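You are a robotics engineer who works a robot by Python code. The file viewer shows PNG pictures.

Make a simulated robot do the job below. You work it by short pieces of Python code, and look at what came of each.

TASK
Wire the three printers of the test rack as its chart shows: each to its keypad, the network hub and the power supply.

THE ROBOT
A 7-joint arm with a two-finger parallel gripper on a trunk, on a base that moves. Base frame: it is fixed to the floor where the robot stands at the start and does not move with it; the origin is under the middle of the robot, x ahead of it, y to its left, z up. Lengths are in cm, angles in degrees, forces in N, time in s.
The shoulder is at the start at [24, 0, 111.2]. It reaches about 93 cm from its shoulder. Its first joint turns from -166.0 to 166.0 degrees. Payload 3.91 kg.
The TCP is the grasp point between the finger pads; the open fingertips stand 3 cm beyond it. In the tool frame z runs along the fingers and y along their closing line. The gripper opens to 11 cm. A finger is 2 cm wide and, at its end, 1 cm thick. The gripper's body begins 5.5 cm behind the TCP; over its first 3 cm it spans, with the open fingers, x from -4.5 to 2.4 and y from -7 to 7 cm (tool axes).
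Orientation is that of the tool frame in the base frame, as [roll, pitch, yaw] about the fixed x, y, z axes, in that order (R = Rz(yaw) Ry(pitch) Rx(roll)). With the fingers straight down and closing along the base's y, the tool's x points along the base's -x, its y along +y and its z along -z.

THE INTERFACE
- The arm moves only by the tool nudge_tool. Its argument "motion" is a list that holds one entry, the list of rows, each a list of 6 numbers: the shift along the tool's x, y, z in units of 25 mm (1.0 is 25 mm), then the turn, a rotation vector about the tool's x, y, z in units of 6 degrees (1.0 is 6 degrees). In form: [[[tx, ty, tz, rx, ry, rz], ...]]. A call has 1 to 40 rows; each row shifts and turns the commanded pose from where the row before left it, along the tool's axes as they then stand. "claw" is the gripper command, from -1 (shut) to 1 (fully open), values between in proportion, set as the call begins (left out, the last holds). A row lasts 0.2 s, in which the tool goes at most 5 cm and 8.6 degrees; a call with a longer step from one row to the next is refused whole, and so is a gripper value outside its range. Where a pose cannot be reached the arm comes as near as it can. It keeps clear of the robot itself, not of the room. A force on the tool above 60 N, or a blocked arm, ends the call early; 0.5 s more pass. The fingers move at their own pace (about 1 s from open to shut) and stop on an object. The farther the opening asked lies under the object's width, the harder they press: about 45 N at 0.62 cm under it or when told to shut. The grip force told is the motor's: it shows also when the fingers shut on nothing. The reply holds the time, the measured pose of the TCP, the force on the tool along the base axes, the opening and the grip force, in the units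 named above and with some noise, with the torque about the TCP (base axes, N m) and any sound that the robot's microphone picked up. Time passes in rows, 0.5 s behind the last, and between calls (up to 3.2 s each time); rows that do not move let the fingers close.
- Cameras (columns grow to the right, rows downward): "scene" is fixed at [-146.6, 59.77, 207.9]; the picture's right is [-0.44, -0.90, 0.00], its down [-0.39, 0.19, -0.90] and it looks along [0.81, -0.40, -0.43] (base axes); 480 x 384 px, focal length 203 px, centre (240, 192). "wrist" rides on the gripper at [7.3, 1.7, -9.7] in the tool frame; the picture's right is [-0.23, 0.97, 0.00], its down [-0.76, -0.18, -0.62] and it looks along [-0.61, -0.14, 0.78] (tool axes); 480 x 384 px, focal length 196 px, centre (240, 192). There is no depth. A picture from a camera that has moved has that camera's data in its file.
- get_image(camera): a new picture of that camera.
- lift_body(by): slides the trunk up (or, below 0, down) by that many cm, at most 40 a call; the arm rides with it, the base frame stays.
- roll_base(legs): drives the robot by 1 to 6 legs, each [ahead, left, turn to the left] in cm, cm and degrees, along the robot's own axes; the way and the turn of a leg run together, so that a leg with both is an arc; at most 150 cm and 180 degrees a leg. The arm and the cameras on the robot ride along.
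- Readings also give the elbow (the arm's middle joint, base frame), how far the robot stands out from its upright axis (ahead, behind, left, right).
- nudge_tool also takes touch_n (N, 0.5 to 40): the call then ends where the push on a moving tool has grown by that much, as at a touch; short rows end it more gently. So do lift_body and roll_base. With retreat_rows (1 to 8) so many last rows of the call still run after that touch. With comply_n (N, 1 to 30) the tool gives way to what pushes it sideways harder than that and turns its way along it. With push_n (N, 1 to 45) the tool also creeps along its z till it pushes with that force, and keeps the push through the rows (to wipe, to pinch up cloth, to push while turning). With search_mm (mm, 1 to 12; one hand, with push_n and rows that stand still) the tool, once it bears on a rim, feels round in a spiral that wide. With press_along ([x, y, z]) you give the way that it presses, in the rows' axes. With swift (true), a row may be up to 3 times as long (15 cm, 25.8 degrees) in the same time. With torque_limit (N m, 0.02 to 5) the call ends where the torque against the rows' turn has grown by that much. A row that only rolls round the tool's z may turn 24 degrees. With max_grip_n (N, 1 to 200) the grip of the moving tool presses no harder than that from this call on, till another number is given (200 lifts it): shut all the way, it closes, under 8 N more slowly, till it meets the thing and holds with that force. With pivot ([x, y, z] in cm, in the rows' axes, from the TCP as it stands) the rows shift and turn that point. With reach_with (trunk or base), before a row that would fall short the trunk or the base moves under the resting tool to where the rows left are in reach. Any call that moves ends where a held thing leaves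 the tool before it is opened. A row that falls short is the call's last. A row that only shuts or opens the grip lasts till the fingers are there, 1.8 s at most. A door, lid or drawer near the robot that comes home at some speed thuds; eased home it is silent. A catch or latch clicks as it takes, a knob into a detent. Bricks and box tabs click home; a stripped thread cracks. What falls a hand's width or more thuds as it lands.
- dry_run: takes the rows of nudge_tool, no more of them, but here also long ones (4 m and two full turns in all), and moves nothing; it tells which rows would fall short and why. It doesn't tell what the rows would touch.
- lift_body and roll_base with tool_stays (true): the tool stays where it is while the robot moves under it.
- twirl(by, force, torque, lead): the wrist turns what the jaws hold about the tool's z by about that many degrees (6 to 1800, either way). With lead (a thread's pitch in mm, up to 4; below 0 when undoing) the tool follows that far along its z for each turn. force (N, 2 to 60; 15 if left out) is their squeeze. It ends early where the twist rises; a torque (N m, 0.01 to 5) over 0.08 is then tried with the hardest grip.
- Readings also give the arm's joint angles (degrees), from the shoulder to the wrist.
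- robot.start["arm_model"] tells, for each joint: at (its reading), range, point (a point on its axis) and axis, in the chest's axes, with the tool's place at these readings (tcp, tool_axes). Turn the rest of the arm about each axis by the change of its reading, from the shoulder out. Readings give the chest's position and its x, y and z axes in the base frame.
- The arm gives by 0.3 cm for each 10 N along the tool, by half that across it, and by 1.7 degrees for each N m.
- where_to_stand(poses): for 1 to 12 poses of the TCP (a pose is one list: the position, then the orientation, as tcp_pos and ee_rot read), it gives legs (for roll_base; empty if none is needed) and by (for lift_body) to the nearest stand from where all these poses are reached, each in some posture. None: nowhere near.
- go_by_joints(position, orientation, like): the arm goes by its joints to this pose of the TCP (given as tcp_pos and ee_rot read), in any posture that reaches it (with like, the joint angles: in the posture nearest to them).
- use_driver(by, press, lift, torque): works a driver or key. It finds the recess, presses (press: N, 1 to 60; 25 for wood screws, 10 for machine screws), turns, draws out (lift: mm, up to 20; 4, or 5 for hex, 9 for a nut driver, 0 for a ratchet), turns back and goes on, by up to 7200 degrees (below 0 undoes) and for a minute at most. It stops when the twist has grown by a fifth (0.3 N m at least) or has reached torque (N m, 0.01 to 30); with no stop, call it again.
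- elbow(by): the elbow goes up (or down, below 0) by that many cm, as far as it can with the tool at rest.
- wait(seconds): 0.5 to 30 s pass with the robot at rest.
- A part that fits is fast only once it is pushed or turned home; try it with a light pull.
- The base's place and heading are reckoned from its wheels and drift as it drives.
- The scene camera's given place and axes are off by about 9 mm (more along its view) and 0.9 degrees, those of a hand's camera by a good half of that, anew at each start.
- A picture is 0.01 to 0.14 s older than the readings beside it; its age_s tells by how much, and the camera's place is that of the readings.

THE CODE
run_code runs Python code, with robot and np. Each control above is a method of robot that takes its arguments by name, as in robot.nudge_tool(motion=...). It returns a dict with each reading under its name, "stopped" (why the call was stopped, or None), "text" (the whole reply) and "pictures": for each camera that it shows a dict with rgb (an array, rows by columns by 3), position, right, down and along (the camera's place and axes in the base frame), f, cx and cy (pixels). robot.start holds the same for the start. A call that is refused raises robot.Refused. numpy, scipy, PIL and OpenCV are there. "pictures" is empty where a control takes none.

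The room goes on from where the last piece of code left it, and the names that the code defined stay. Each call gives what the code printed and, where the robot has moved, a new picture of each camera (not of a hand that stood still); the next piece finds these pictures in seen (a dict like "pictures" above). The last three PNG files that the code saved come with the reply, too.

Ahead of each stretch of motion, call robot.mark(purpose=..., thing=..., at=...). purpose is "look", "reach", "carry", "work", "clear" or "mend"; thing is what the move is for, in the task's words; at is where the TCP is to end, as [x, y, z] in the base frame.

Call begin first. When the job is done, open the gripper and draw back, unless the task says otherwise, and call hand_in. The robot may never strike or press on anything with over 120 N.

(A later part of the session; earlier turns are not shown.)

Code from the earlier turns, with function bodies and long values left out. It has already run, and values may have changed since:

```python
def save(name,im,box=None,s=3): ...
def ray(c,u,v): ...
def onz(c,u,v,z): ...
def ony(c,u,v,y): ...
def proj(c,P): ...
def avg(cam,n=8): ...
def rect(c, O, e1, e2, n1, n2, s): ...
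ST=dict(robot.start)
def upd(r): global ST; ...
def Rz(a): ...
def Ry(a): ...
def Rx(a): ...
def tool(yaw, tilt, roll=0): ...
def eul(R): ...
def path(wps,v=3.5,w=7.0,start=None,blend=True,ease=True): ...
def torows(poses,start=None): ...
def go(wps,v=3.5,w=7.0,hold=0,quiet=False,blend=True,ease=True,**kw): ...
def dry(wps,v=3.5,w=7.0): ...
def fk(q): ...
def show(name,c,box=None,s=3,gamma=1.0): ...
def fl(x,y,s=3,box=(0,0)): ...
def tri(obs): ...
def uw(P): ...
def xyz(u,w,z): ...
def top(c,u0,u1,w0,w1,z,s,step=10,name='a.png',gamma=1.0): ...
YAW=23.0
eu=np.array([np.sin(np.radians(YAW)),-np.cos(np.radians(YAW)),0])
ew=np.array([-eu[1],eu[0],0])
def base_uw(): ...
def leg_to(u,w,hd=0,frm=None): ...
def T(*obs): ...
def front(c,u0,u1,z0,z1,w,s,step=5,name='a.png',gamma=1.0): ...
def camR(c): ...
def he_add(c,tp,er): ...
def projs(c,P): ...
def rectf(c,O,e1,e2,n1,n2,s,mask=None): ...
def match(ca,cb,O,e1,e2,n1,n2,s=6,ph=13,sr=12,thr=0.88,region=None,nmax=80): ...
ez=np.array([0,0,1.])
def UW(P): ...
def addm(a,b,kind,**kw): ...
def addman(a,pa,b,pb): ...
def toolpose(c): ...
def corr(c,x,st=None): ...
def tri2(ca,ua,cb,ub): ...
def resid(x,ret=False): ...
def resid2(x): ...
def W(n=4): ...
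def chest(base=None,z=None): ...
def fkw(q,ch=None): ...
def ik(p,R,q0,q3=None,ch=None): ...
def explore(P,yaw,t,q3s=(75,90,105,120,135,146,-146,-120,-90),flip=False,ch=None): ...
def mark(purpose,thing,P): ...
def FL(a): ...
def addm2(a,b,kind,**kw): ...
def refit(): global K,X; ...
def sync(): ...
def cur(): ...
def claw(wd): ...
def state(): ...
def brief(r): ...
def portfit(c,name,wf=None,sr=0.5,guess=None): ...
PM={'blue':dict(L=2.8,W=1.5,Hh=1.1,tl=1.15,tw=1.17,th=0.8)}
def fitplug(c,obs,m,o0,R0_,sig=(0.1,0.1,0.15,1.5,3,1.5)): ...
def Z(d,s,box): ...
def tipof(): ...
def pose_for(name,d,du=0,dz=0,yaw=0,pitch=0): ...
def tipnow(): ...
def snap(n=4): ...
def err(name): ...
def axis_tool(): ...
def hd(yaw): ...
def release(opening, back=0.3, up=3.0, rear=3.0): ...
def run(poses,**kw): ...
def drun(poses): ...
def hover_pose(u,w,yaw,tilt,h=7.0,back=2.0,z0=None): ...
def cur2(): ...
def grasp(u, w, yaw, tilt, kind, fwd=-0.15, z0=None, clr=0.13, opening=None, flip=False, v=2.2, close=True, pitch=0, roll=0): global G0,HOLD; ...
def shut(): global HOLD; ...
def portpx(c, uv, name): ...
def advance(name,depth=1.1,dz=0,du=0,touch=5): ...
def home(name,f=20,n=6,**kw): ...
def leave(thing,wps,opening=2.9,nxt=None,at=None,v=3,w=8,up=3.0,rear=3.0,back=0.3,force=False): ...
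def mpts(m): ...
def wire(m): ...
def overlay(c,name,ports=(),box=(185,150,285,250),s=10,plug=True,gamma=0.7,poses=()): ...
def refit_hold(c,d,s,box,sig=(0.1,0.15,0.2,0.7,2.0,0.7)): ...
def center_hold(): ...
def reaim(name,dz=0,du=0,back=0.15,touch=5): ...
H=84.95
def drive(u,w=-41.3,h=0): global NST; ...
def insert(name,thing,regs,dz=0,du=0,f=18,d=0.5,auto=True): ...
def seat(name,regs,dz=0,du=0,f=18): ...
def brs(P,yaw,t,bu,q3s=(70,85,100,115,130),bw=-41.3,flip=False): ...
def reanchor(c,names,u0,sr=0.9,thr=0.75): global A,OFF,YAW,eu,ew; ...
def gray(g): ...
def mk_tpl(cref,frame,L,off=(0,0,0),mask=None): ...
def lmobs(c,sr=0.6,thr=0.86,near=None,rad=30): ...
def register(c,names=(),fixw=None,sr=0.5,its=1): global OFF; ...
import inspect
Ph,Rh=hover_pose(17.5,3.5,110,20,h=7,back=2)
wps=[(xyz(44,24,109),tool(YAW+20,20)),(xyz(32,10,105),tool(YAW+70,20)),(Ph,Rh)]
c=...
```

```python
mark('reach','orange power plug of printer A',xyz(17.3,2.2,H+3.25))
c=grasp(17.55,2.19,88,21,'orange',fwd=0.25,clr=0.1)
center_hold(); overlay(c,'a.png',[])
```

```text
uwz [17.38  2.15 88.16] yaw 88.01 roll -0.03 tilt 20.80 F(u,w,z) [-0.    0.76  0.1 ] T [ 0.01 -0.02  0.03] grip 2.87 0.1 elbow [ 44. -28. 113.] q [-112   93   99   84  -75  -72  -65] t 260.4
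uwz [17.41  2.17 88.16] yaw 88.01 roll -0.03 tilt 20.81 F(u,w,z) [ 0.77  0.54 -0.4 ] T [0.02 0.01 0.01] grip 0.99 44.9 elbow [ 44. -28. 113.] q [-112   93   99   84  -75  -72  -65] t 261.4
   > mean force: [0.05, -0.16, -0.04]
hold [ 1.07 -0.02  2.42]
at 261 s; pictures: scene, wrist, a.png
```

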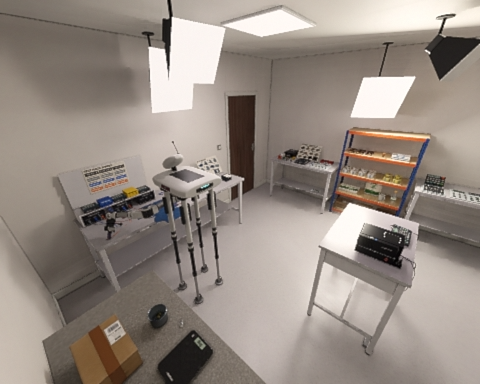

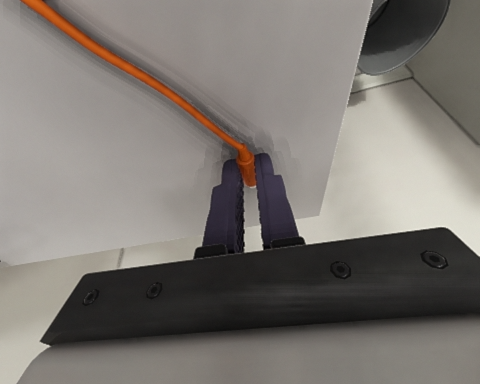

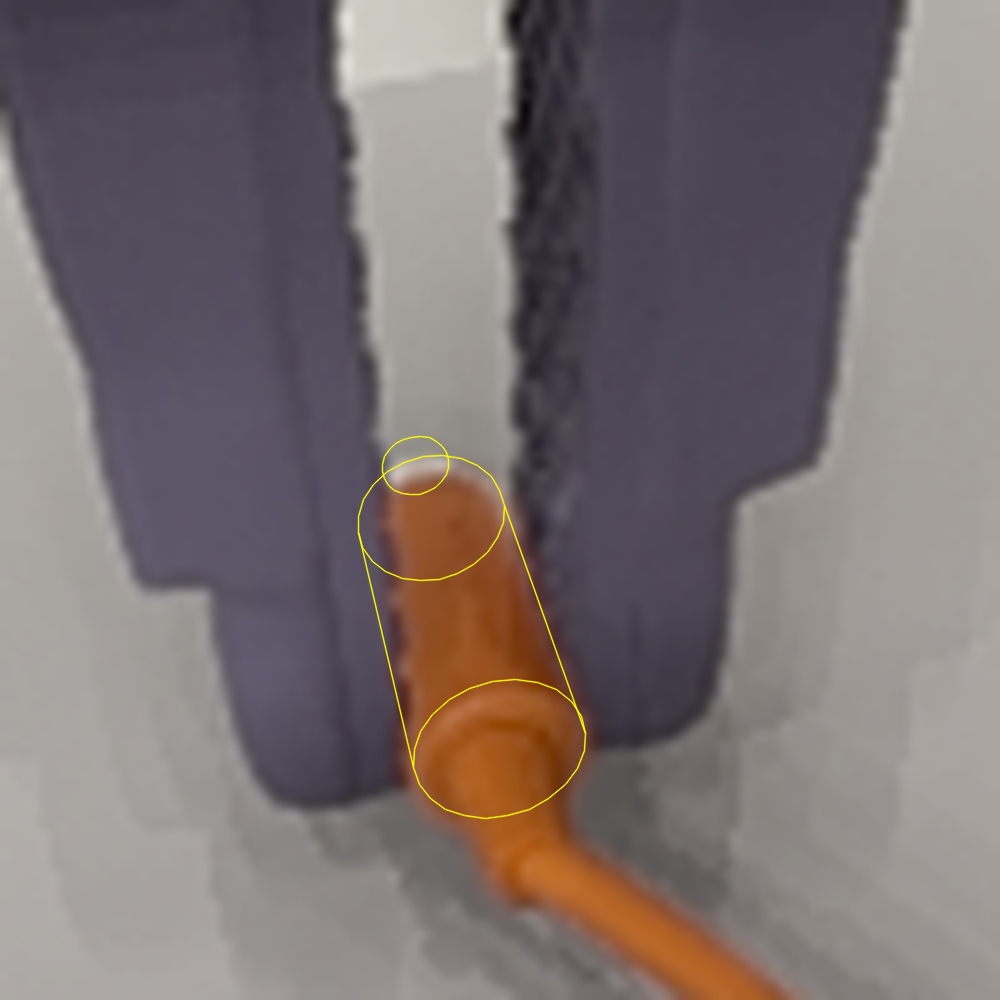

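```python
P,R=pose_for('P1',3.0)
p0,R0=cur()
wps=[(p0+5*ez+0.5*eu,R0),(xyz(30,8,100),tool(YAW+60,21)),(xyz(50,20,105),tool(YAW+12,21)),(P-5*ew+0.7*ez,R),(P,R)]
pa=path(wps,v=3,w=7)
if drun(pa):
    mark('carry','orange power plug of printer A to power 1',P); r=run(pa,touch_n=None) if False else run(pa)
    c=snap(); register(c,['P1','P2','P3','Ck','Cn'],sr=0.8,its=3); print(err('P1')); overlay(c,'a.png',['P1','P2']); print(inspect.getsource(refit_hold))
```

```text
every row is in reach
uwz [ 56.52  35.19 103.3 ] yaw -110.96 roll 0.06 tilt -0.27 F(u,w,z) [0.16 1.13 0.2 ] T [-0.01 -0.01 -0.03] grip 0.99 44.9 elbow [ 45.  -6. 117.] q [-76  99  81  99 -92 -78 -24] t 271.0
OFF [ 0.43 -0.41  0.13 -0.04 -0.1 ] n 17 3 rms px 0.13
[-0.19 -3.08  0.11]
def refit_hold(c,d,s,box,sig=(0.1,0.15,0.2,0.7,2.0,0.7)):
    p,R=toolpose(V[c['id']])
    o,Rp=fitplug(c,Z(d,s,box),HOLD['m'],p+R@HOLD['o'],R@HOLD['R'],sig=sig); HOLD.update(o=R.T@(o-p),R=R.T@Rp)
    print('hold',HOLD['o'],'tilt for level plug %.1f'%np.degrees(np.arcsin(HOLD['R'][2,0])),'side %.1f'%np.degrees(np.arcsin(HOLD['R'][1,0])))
at 271 s; pictures: scene, wrist, a.png
```

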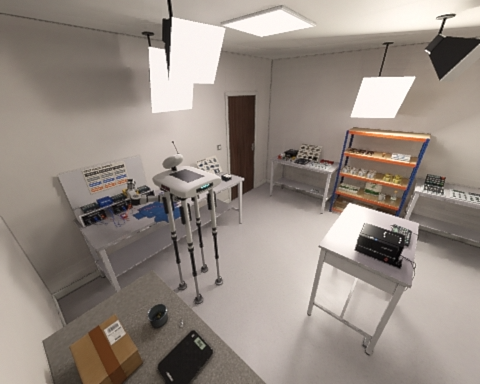

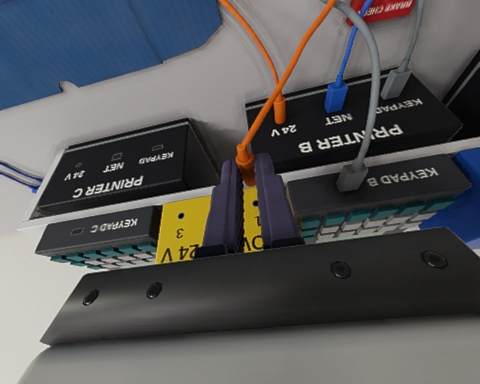

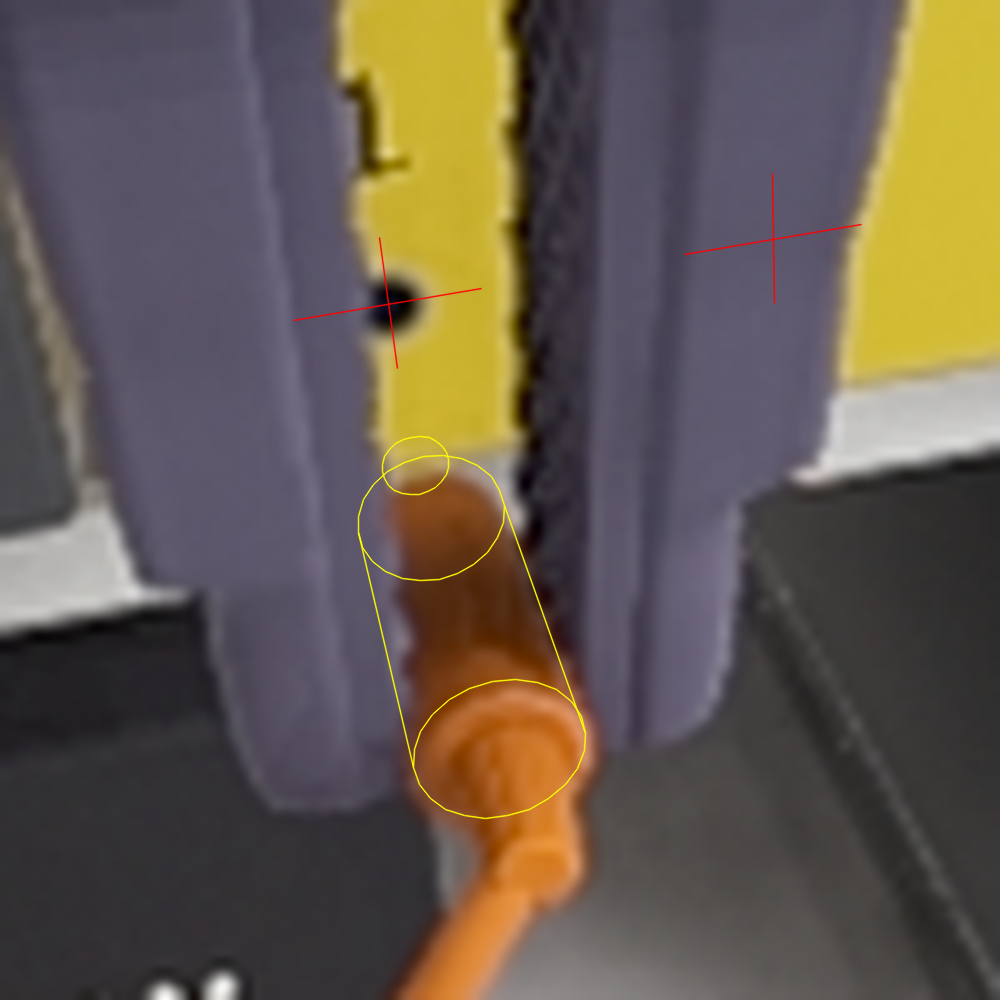

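```python
R0=np.diag([-1.,1.,-1.])
state(); print(YAW)
import types
G=set()
for n_,f_ in list(globals().items()):
    if isinstance(f_,types.FunctionType) and f_.__globals__ is globals():
        def names_(co):
            s_=set(co.co_names)
            for k_ in co.co_consts:
                if isinstance(k_,types.CodeType): s_|=names_(k_)
            return s_
        G|={x for x in names_(f_.__code__) if x in globals() and not isinstance(globals()[x],(types.FunctionType,types.ModuleType,type))}
print(sorted(G))
show('b.png',c)
```

```text
uwz [ 56.52  35.19 103.3 ] yaw 0.21 roll 0.20 tilt 20.96 F(u,w,z) [0.16 1.13 0.2 ] T [-0.01 -0.01 -0.03] grip 0.99 44.9 elbow [ 45.  -6. 117.] q [-76  99  81  99 -92 -78 -24] t 271.0
23.161495597969925
['A', 'AM', 'EDG', 'FO', 'FP', 'G0', 'H', 'HE', 'HOLD', 'K', 'M', 'MASK', 'NST', 'OFF', 'ONES', 'PM', 'PORT', 'R0', 'RN', 'RNG', 'SS', 'ST', 'STAND', 'TPL', 'V', 'WF', 'X', 'YAW', 'cN', 'eu', 'ew', 'ez', 'r_', 'robot', 'tN']
at 271 s; pictures: b.png
```

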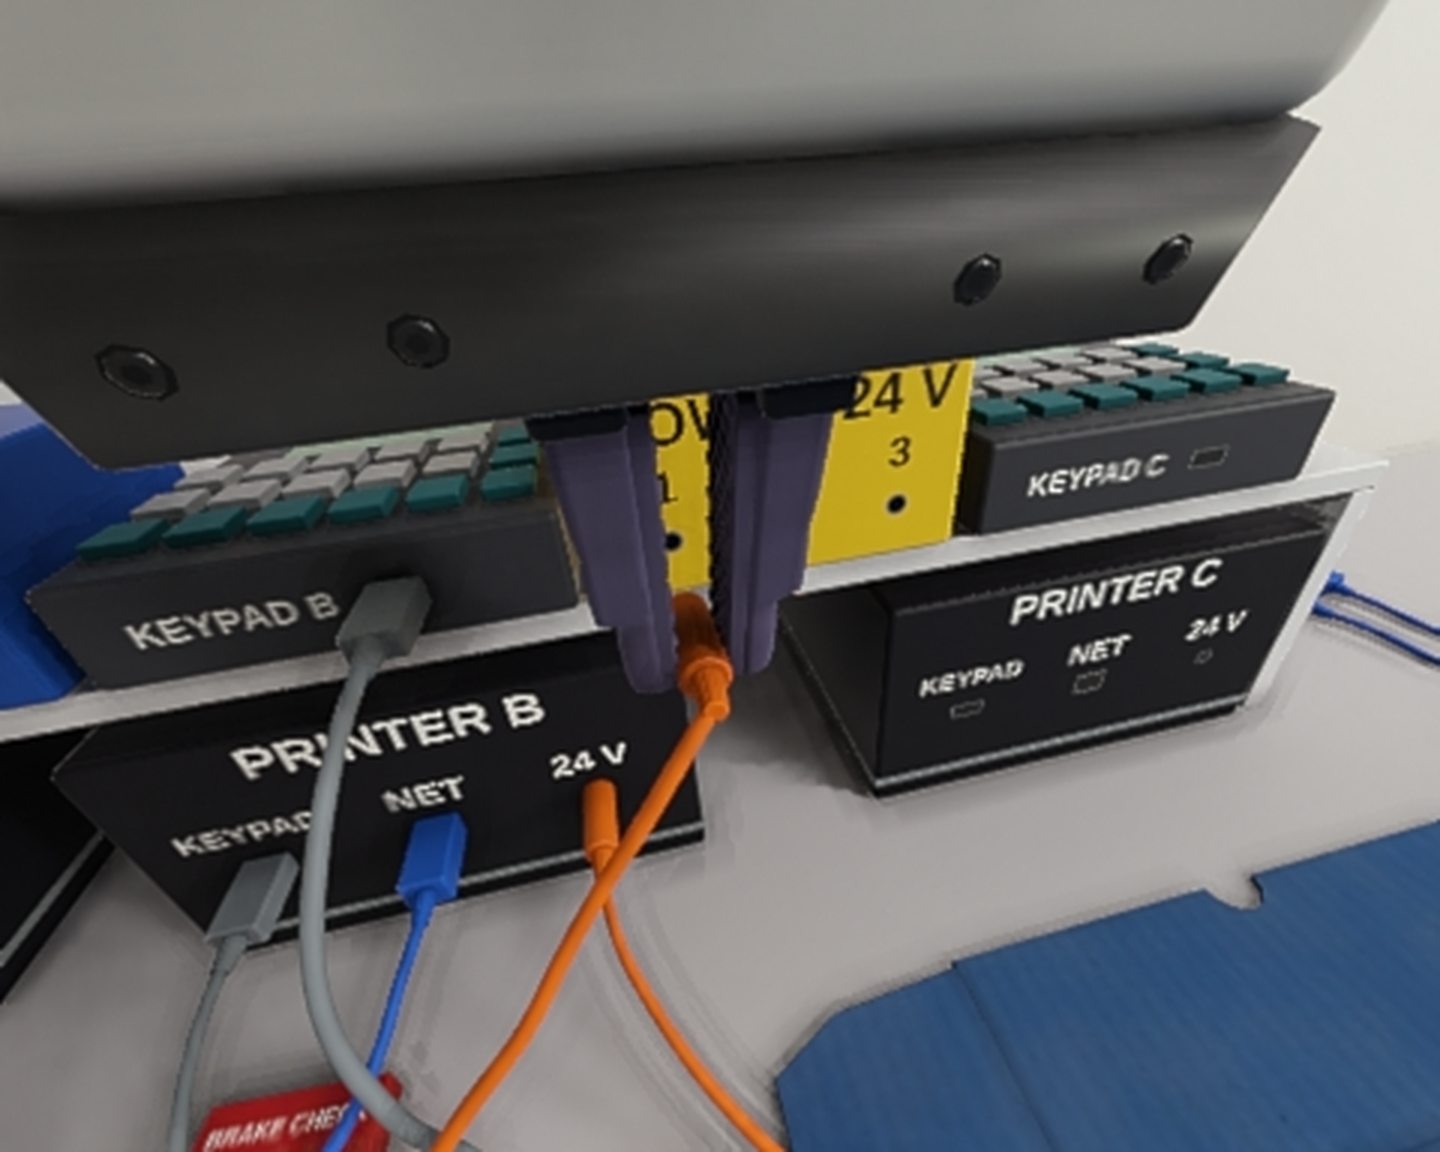

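```python
refit_hold(c,dict(TR=(497,688),RL=(410,778),RR=(594,745),TF=(428,474)),10,(185,150),sig=(0.12,0.05,0.2,0.5,1.5,0.5))
print(err('P1')); overlay(c,'a.png',['P1'])
```

```text
fit d(f,l,v,roll,pitch-down,yaw) [-0.05 -0.01 -0.05  0.07  1.31 -0.07] res px [ 0.2 -0.3 -0.7 -0.   0.5  0.1  0.1  0.2]
hold [ 1.13 -0.05  2.45] tilt for level plug 22.1 side -0.1
[-0.18 -3.13 -0.02]
at 271 s; pictures: a.png
```

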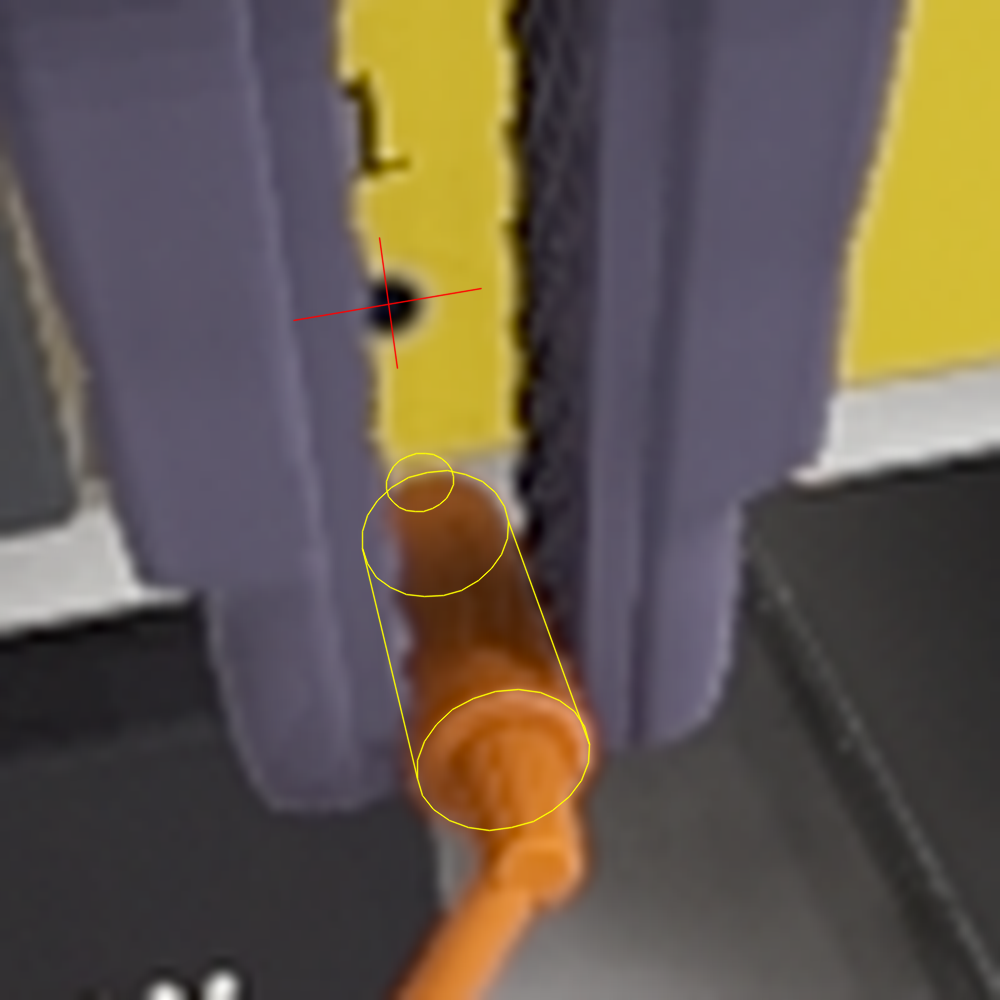

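```python
c=insert('P1','orange power plug of printer A into power 1',['P3','Ck','Cn','KC'],dz=0.02)
```

```text
OFF [ 0.4  -0.46  0.06 -0.15 -0.07] n 16 4 rms px 0.14
near [ 0.06 -0.68 -0.06]
uwz [ 56.7   38.68 103.08] yaw -0.04 roll -0.23 tilt 22.39 F(u,w,z) [-0.93  1.38 -0.4 ] T [0.03 0.05 0.05] grip 0.99 44.7 elbow [ 46.  -4. 116.] q [-72  98  81  93 -90 -77 -23] t 273.6
stopped in row 5: the force on the tool  []
OFF [ 0.46 -0.41 -0.01 -0.07 -0.06] n 15 4 rms px 0.13
touch [ 0.01  0.42 -0.01]
uwz [ 56.64  39.15 103.19] yaw -0.00 roll -0.31 tilt 21.56 F(u,w,z) [ -0.04 -12.82  -0.2 ] T [-0.3  -0.   -0.02] grip 0.99 45.2 elbow [ 47.  -3. 117.] q [-70  98  81  91 -90 -78 -22] t 275.0
   > mean force: [-7.6, -2.93, -0.13]
   > heard: snap
err [-0.05  0.85  0.05]
OFF [ 0.4  -0.47  0.07 -0.05 -0.08] n 14 4 rms px 0.12
home [ 0.01  0.91 -0.03]
at 275 s; pictures: scene, wrist, b.png, a.png
```

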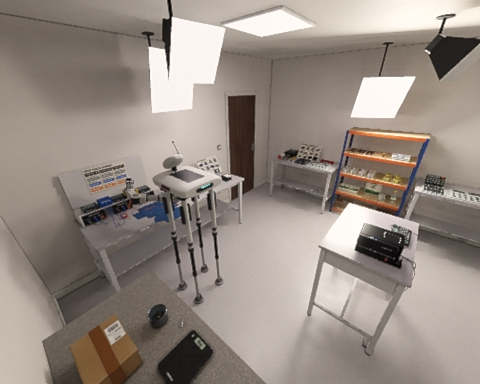

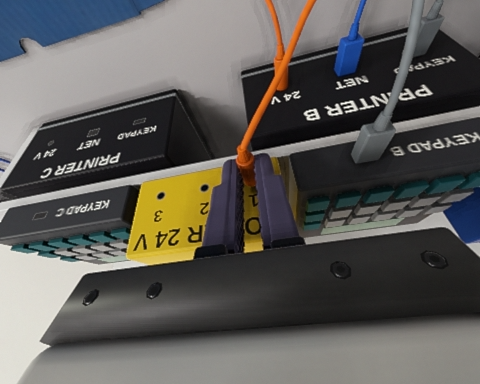

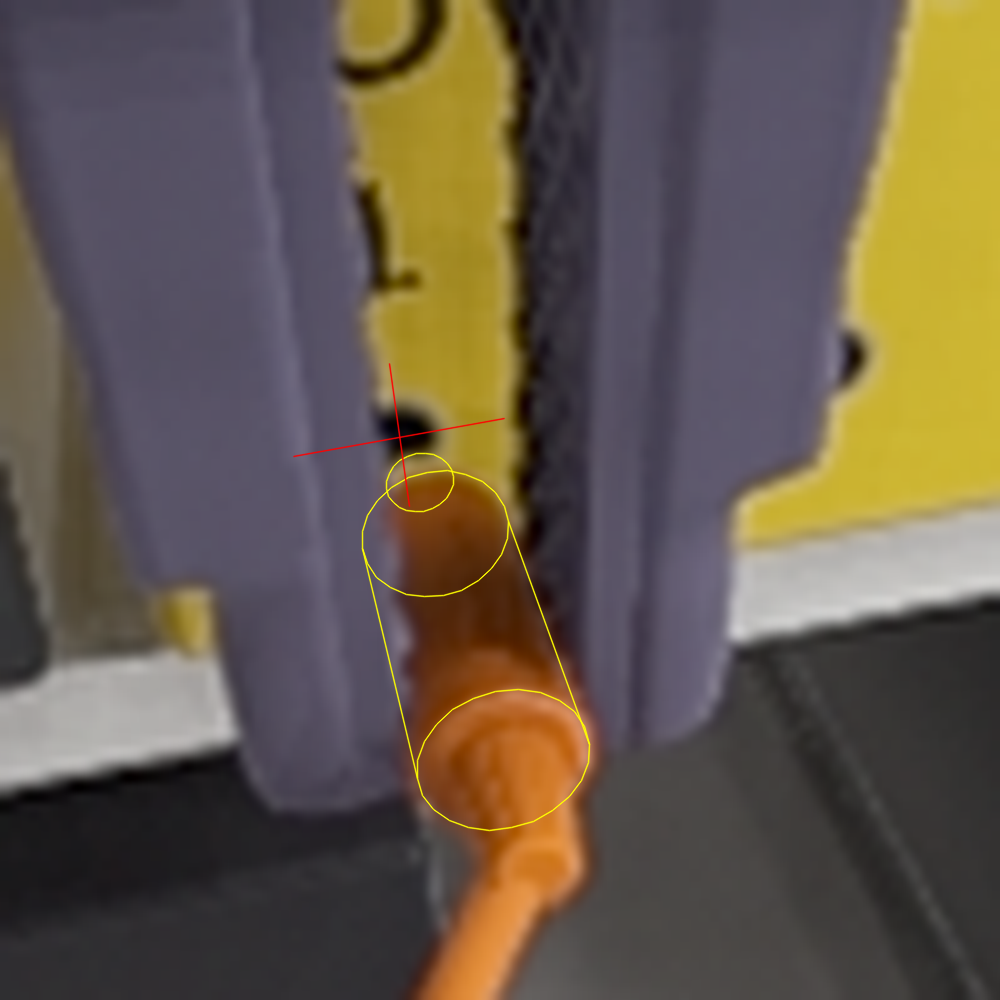

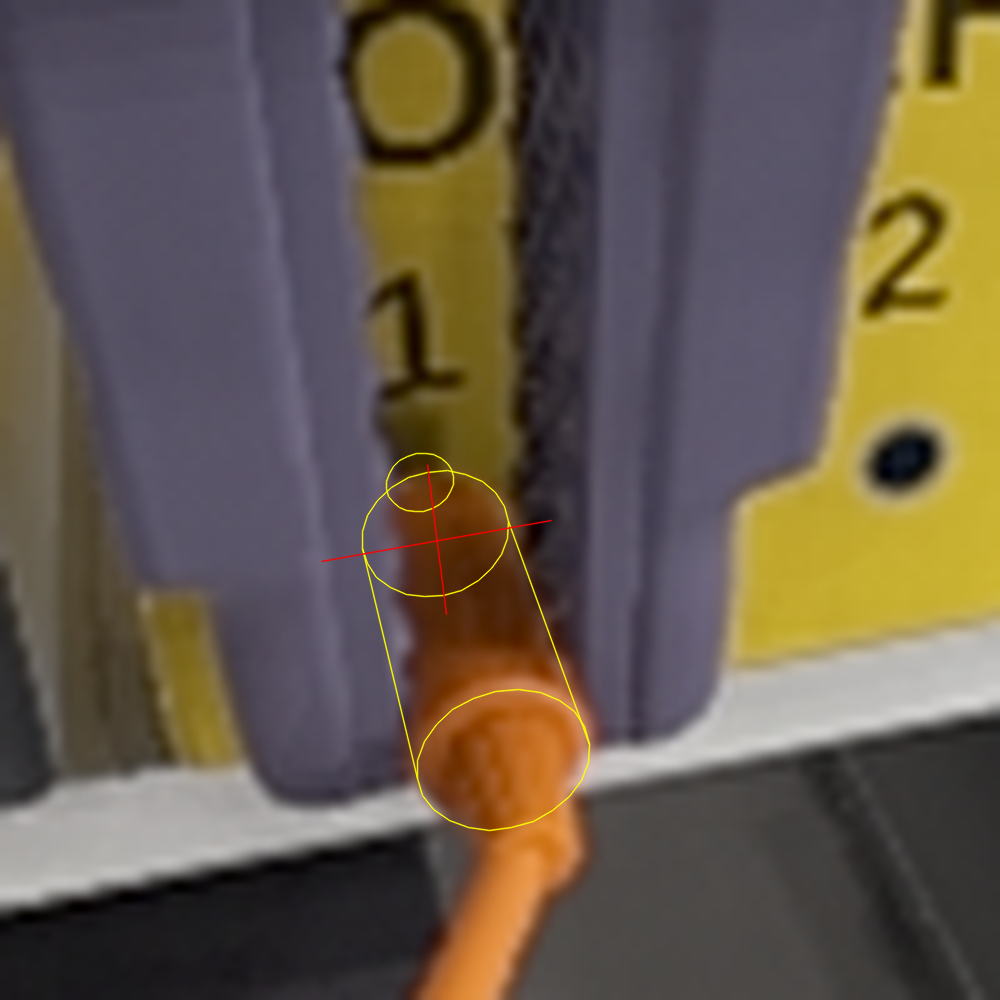

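```python
Ph,Rh=hover_pose(96.6,48,15,30,h=7,back=2.5)
wps=[(xyz(68,31,107.5),tool(YAW+3,23)),(xyz(95,34,101),tool(YAW+12,29)),(Ph,Rh)]
c=leave('orange power plug in power 1',wps,opening=2.7,nxt='blue network cable for printer C',at=Ph,up=4,rear=2.5,back=0.3)
if c is not None:
    top(c,84,112,30,58,H+1.1,35,1,'t.png')
```

```text
every row is in reach
uwz [ 57.12  36.9  106.54] yaw -0.09 roll -0.37 tilt 22.35 F(u,w,z) [ 0.25  0.33 -0.5 ] T [-0.03  0.02 -0.04] grip 2.7 0.0 elbow [ 46.  -4. 118.] q [-74 100  77  95 -92 -81 -24] t 276.6
uwz [97.37 45.65 95.15] yaw 14.97 roll 0.09 tilt 29.92 F(u,w,z) [-0.17 -0.14  0.  ] T [ 0.01 -0.    0.01] grip 2.7 0.1 elbow [ 70.  17. 117.] q [-21 100  99  86 -71 -77 -84] t 281.1
at 281 s; pictures: scene, wrist, t.png
```

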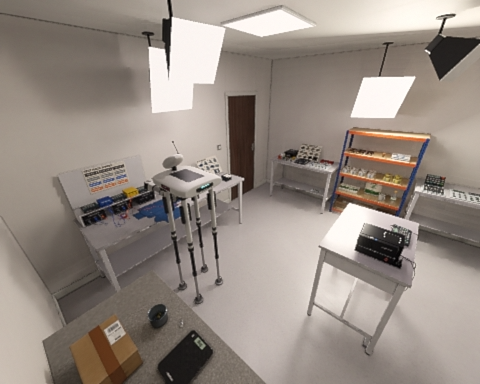

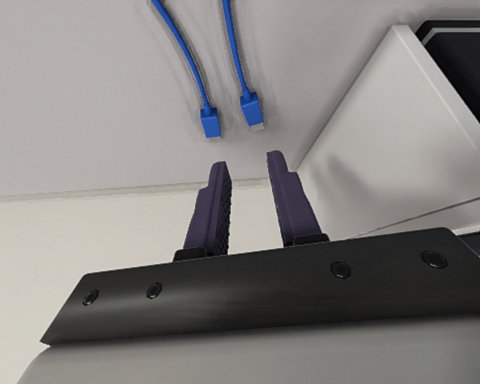

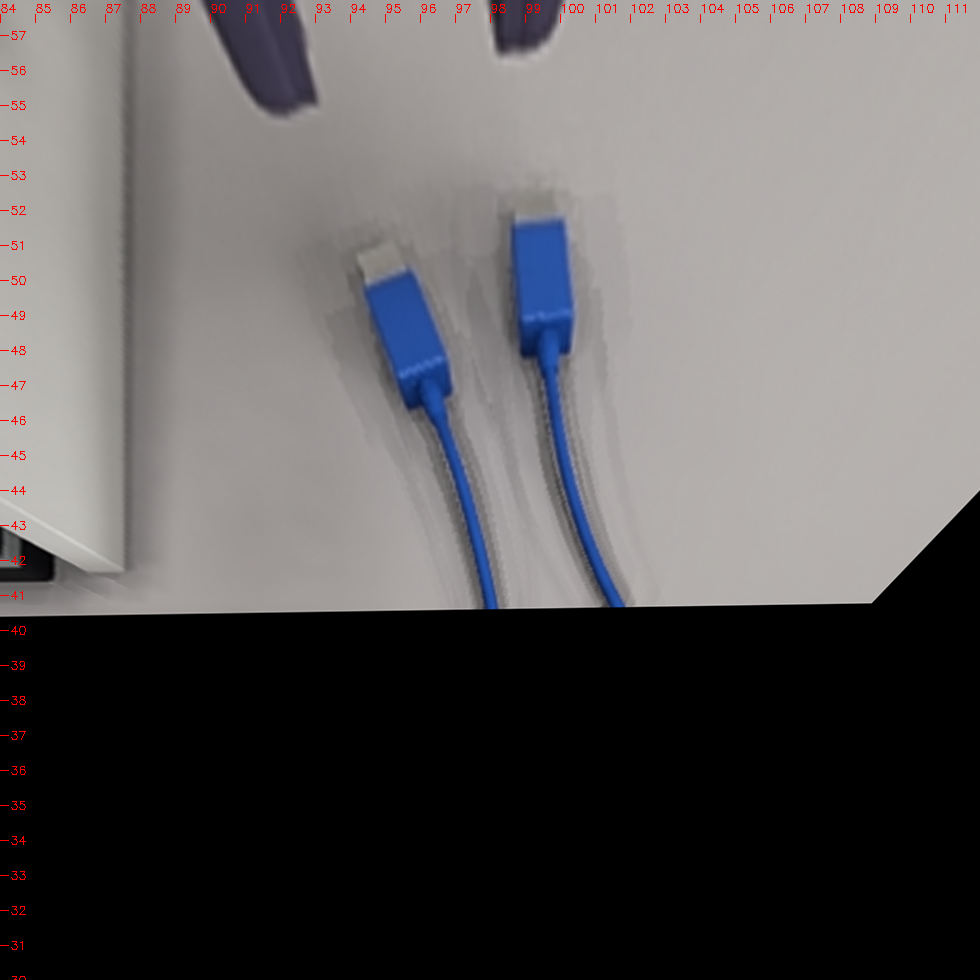

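```python
top(c,92,102,44,54,H+1.1,100,1,'t.png')
```

```text
at 281 s; pictures: t.png
```

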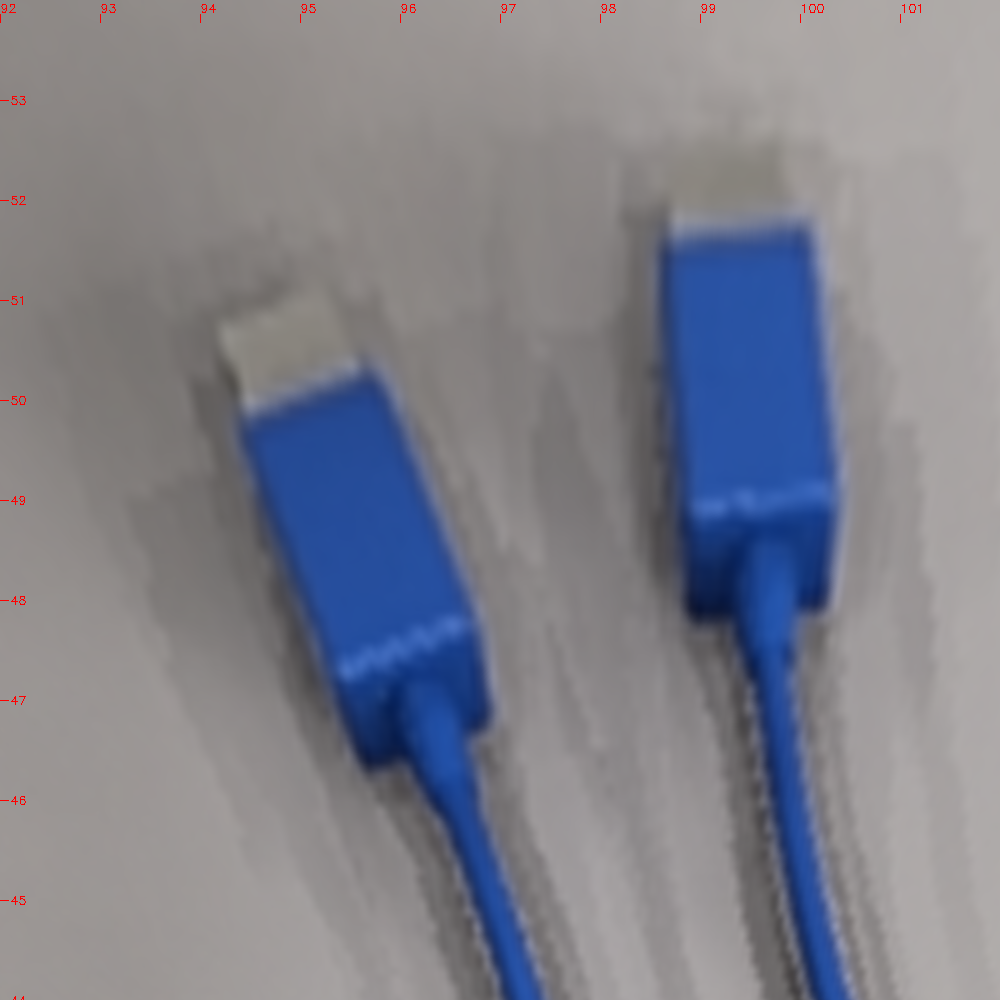

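```python
mark('reach','blue network plug for printer C',xyz(96.1,47.4,H+3.3))
c=grasp(96.04,47.52,20.6,30,'blue',fwd=-0.15,clr=0.18)
center_hold(); overlay(c,'b.png',[])
if abs(ST['grip_width']-1.48)<0.12:
    Pp,Rp_=pose_for('Cn',3.0)
    p0,Ra=cur()
    wps=[(p0+4.5*ez-1*ew,Ra),(xyz(93,32,95),tool(YAW+15,30)),(xyz(77,29.5,94),tool(YAW+3,30)),(Pp-1.5*ew+0.2*ez,Rp_),(Pp,Rp_)]
    pa=path(wps,v=2.8,w=7)
    if drun(pa):
        mark('carry','blue network plug to printer C',Pp); r=run(pa)
        c=snap(); register(c,['Ck','Cn','Cp'],sr=0.8,its=3); print(err('Cn')); overlay(c,'a.png',['Cn'])
```

```text
uwz [96.17 47.39 88.25] yaw 20.52 roll 0.22 tilt 29.97 F(u,w,z) [-0.5  0.1  0.1] T [-0.   -0.01 -0.01] grip 2.7 0.0 elbow [ 71.  17. 113.] q [-18  95 103  80 -67 -75 -88] t 282.5
uwz [96.07 47.37 88.25] yaw 20.58 roll 0.13 tilt 30.06 F(u,w,z) [-0.01  0.98 -0.1 ] T [ 0.01  0.01 -0.02] grip 1.47 45.2 elbow [ 71.  17. 113.] q [-19  95 103  80 -67 -75 -88] t 283.3
   > mean force: [-0.01, -0.09, -0.04]
hold [ 1.25 -0.03  2.45]
every row is in reach
uwz [74.44 34.82 92.56] yaw 0.37 roll 0.04 tilt 30.05 F(u,w,z) [ 0.22  0.01 -0.4 ] T [ 0.   -0.02 -0.03] grip 1.47 45.1 elbow [ 49.   0. 118.] q [-64 102  98 119 -70 -60 -63] t 286.9
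OFF [ 0.4  -0.47  0.06 -0.04  0.02] n 2 2 rms px 0.26
[-0.04 -3.01 -0.12]
at 287 s; pictures: scene, wrist, b.png, a.png
```

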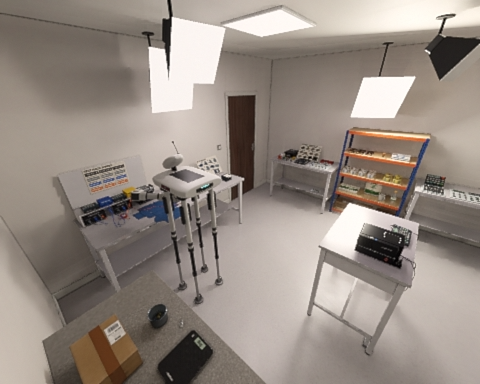

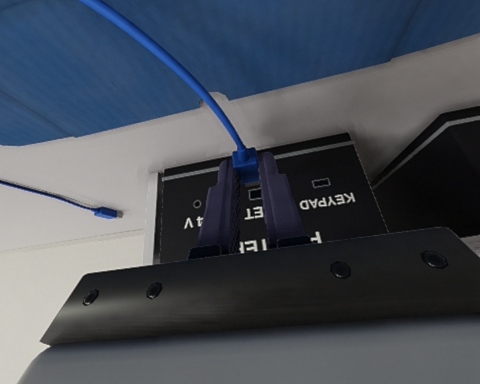

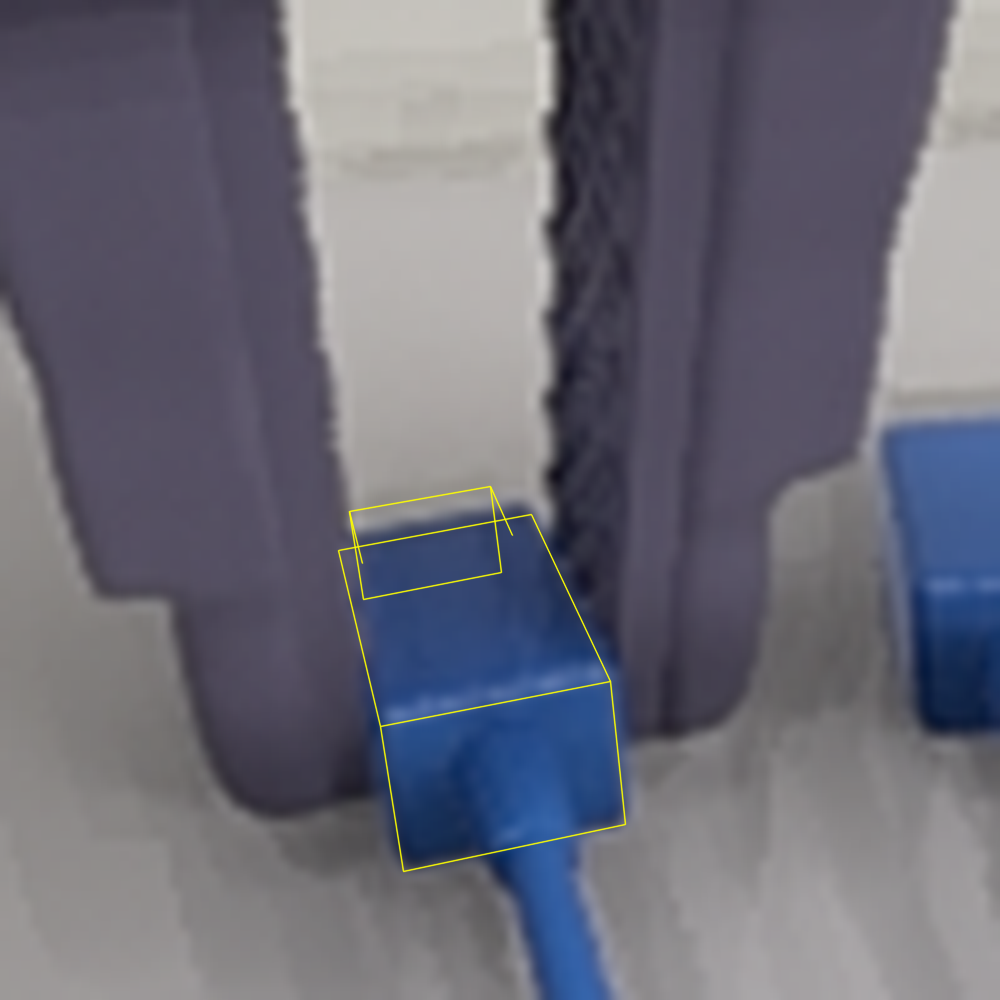

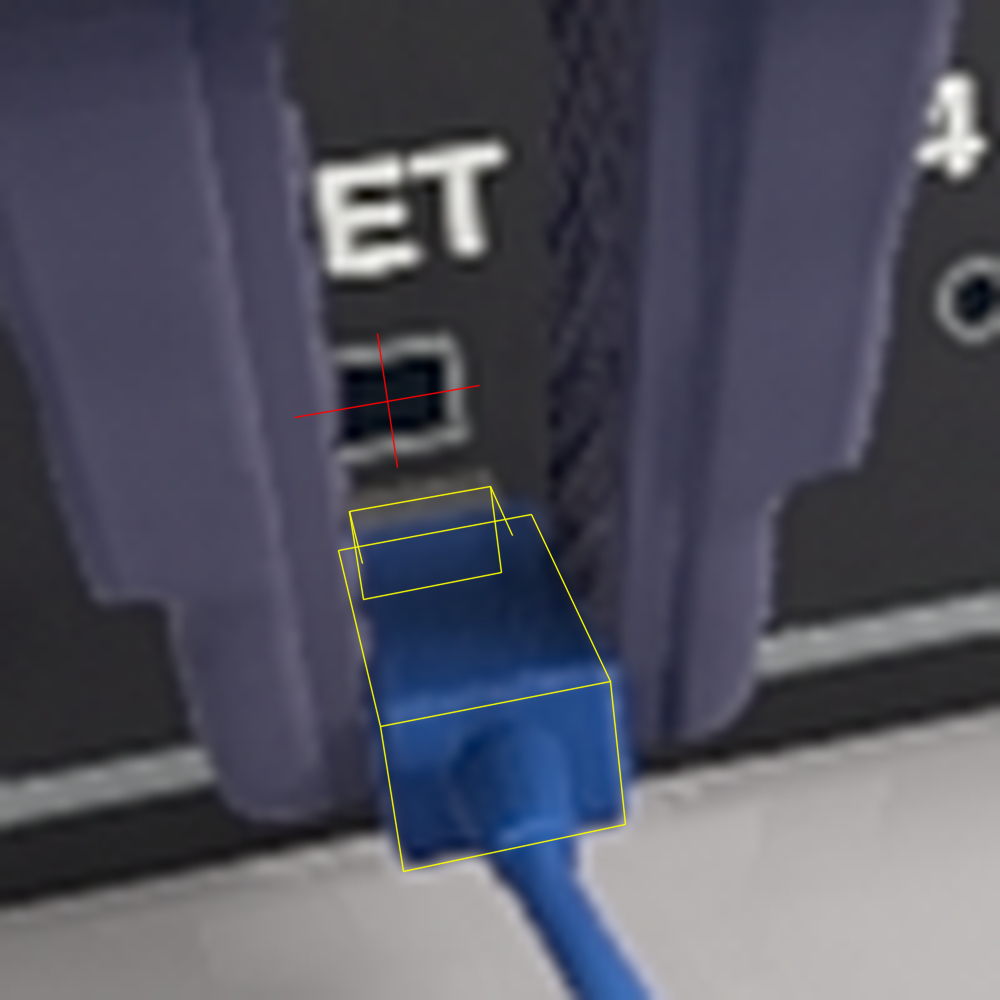

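```python
refit_hold(c,dict(tTR=(488,474),TFR=(528,500),TRL=(380,711),TRR=(612,665),BRL=(399,863),BRR=(626,817)),10,(185,150),sig=(0.12,0.05,0.2,0.5,1.0,0.5))
print(err('Cn'))
c=insert('Cn','blue network plug into printer C',['Ck','Cp'],dz=0.02)
```

```text
fit d(f,l,v,roll,pitch-down,yaw) [-0.06  0.    0.13  0.08 -0.08  0.12] res px [-0.1  0.  -0.2 -0.2  0.2 -0.3  0.2 -0.3 -0.3  0.3  0.1  0.4]
hold [ 1.24 -0.04  2.31] tilt for level plug 30.0 side 0.1
[-0.05 -3.07  0.01]
OFF [ 0.5  -0.48 -0.07 -0.05  0.01] n 3 2 rms px 0.36
near [ 0.06 -0.5  -0.04]
uwz [74.39 38.44 92.56] yaw -0.13 roll -0.04 tilt 30.18 F(u,w,z) [-1.5   0.31  0.1 ] T [0.01 0.02 0.  ] grip 1.47 45.3 elbow [ 50.   3. 117.] q [-61 102  99 112 -72 -60 -59] t 289.9
stopped in row 6: the force on the tool  []
OFF [ 0.34 -0.4   0.03 -0.04  0.02] n 3 2 rms px 0.40
touch [-0.01  0.48  0.06]
uwz [74.41 38.96 92.59] yaw -0.34 roll -0.36 tilt 29.17 F(u,w,z) [ -1.16 -14.41   0.7 ] T [-0.29  0.07  0.09] grip 1.47 45.4 elbow [ 50.   3. 117.] q [-60 101  98 110 -74 -60 -57] t 291.3
   > mean force: [-8.93, -2.9, 0.45]
   > heard: snap
err [0.03 0.95 0.02]
OFF [ 0.38 -0.45 -0.02 -0.05  0.02] n 3 2 rms px 0.39
home [-0.    1.01  0.06]
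at 291 s; pictures: scene, wrist, b.png, a.png
```

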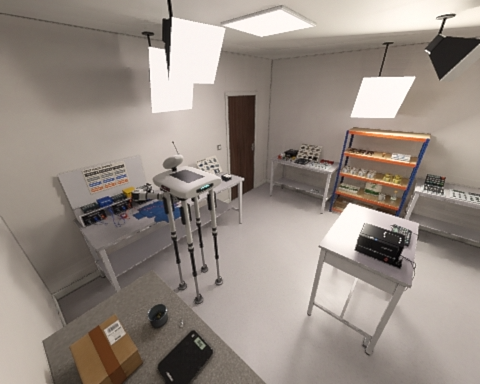

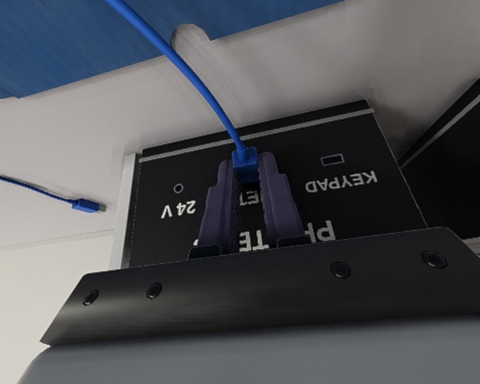

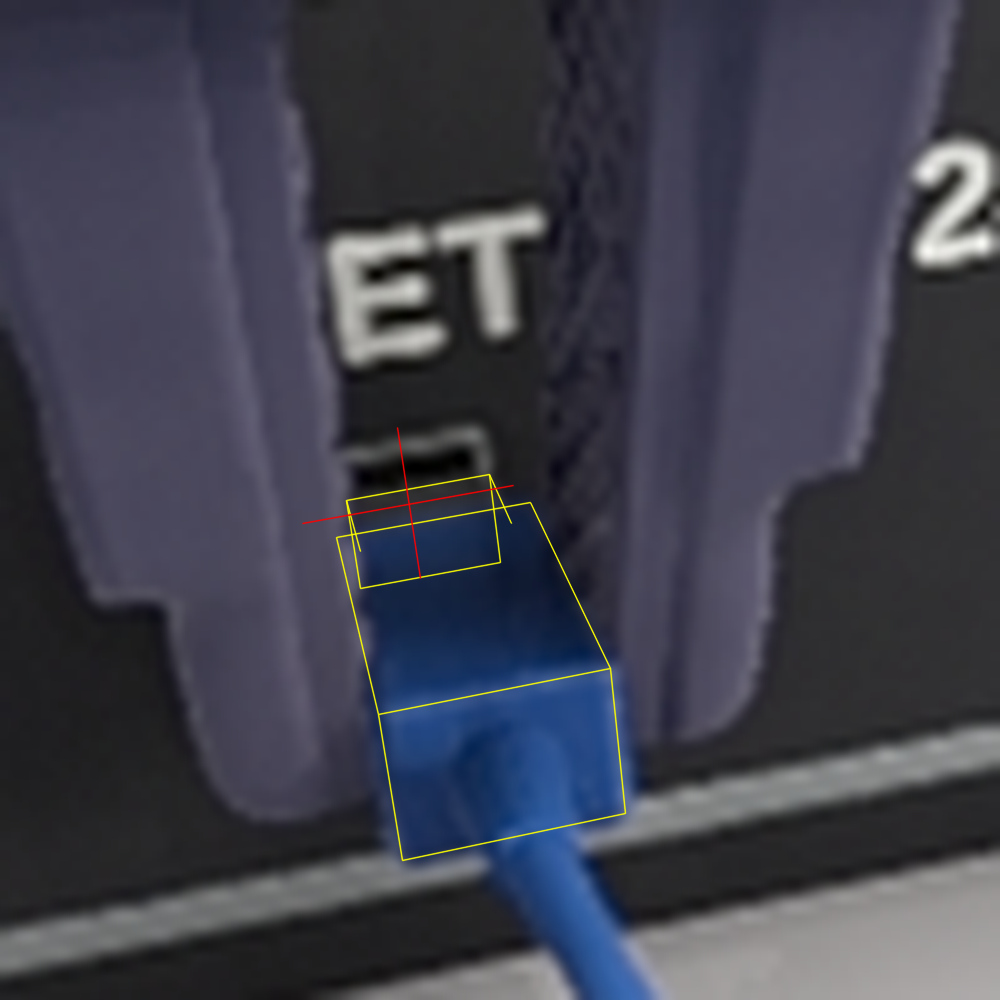

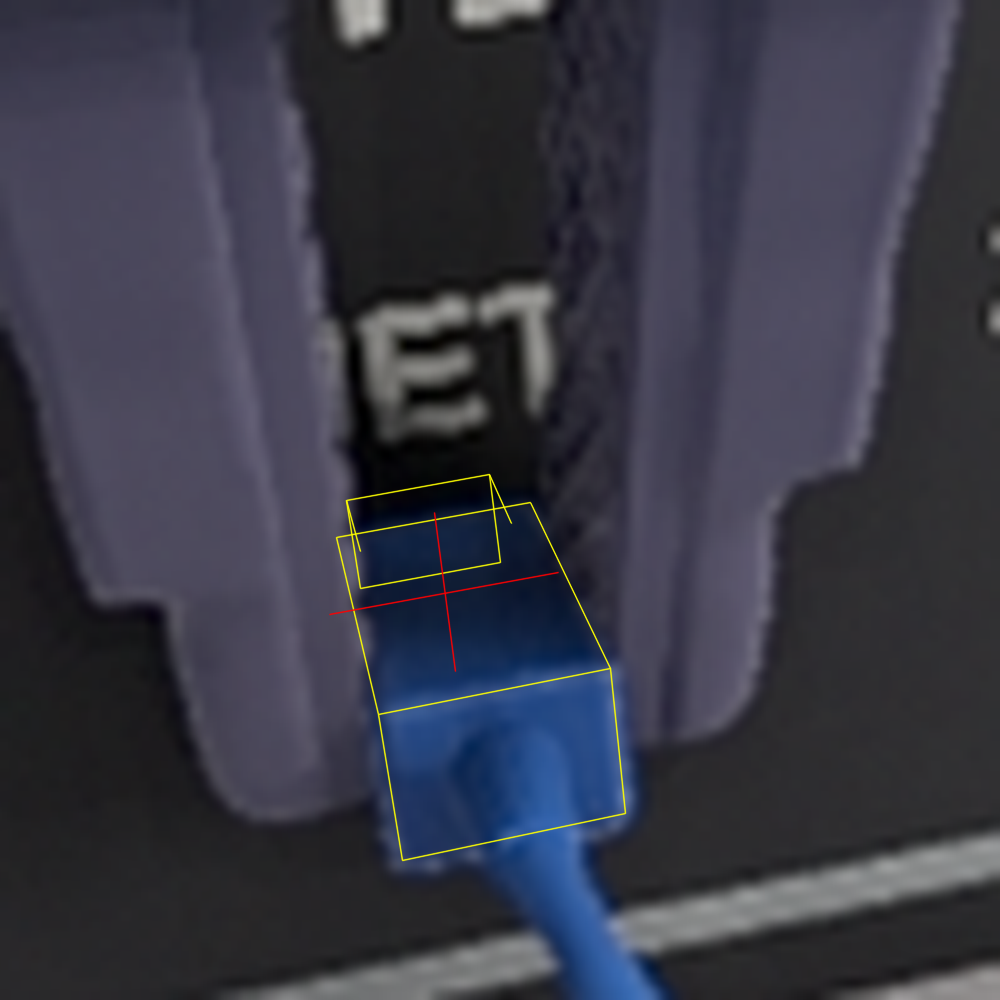

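```python
top(c,84,112,30,58,H+1.1,25,2,'b.png')
Ph,Rh=hover_pose(99.6,49,5,20,h=7,back=1.5)
wps=[(xyz(84,32,98),tool(YAW+2,27)),(xyz(98,36,98),tool(YAW+5,22)),(Ph,Rh)]
c=leave('blue network plug in printer C',wps,opening=2.9,nxt='free end of the blue cable of printer C',at=Ph,up=3,rear=3,back=0.3)
if c is not None:
    top(c,95,105,44,54,H+1.1,100,1,'t.png')
```

```text
every row is in reach
uwz [75.38 36.17 95.24] yaw -0.28 roll -0.35 tilt 29.84 F(u,w,z) [-0.66  0.5  -0.5 ] T [ 0.04  0.01 -0.01] grip 2.87 0.1 elbow [ 49.   1. 119.] q [-63 104  95 116 -75 -62 -60] t 293.0
uwz [99.86 47.54 95.49] yaw 4.92 roll -0.01 tilt 19.91 F(u,w,z) [-0.42  1.05 -0.3 ] T [ 0.    0.   -0.01] grip 2.87 0.0 elbow [ 73.  17. 117.] q [-16 101  99  72 -86 -76 -63] t 296.1
at 296 s; pictures: scene, wrist, b.png, t.png
```

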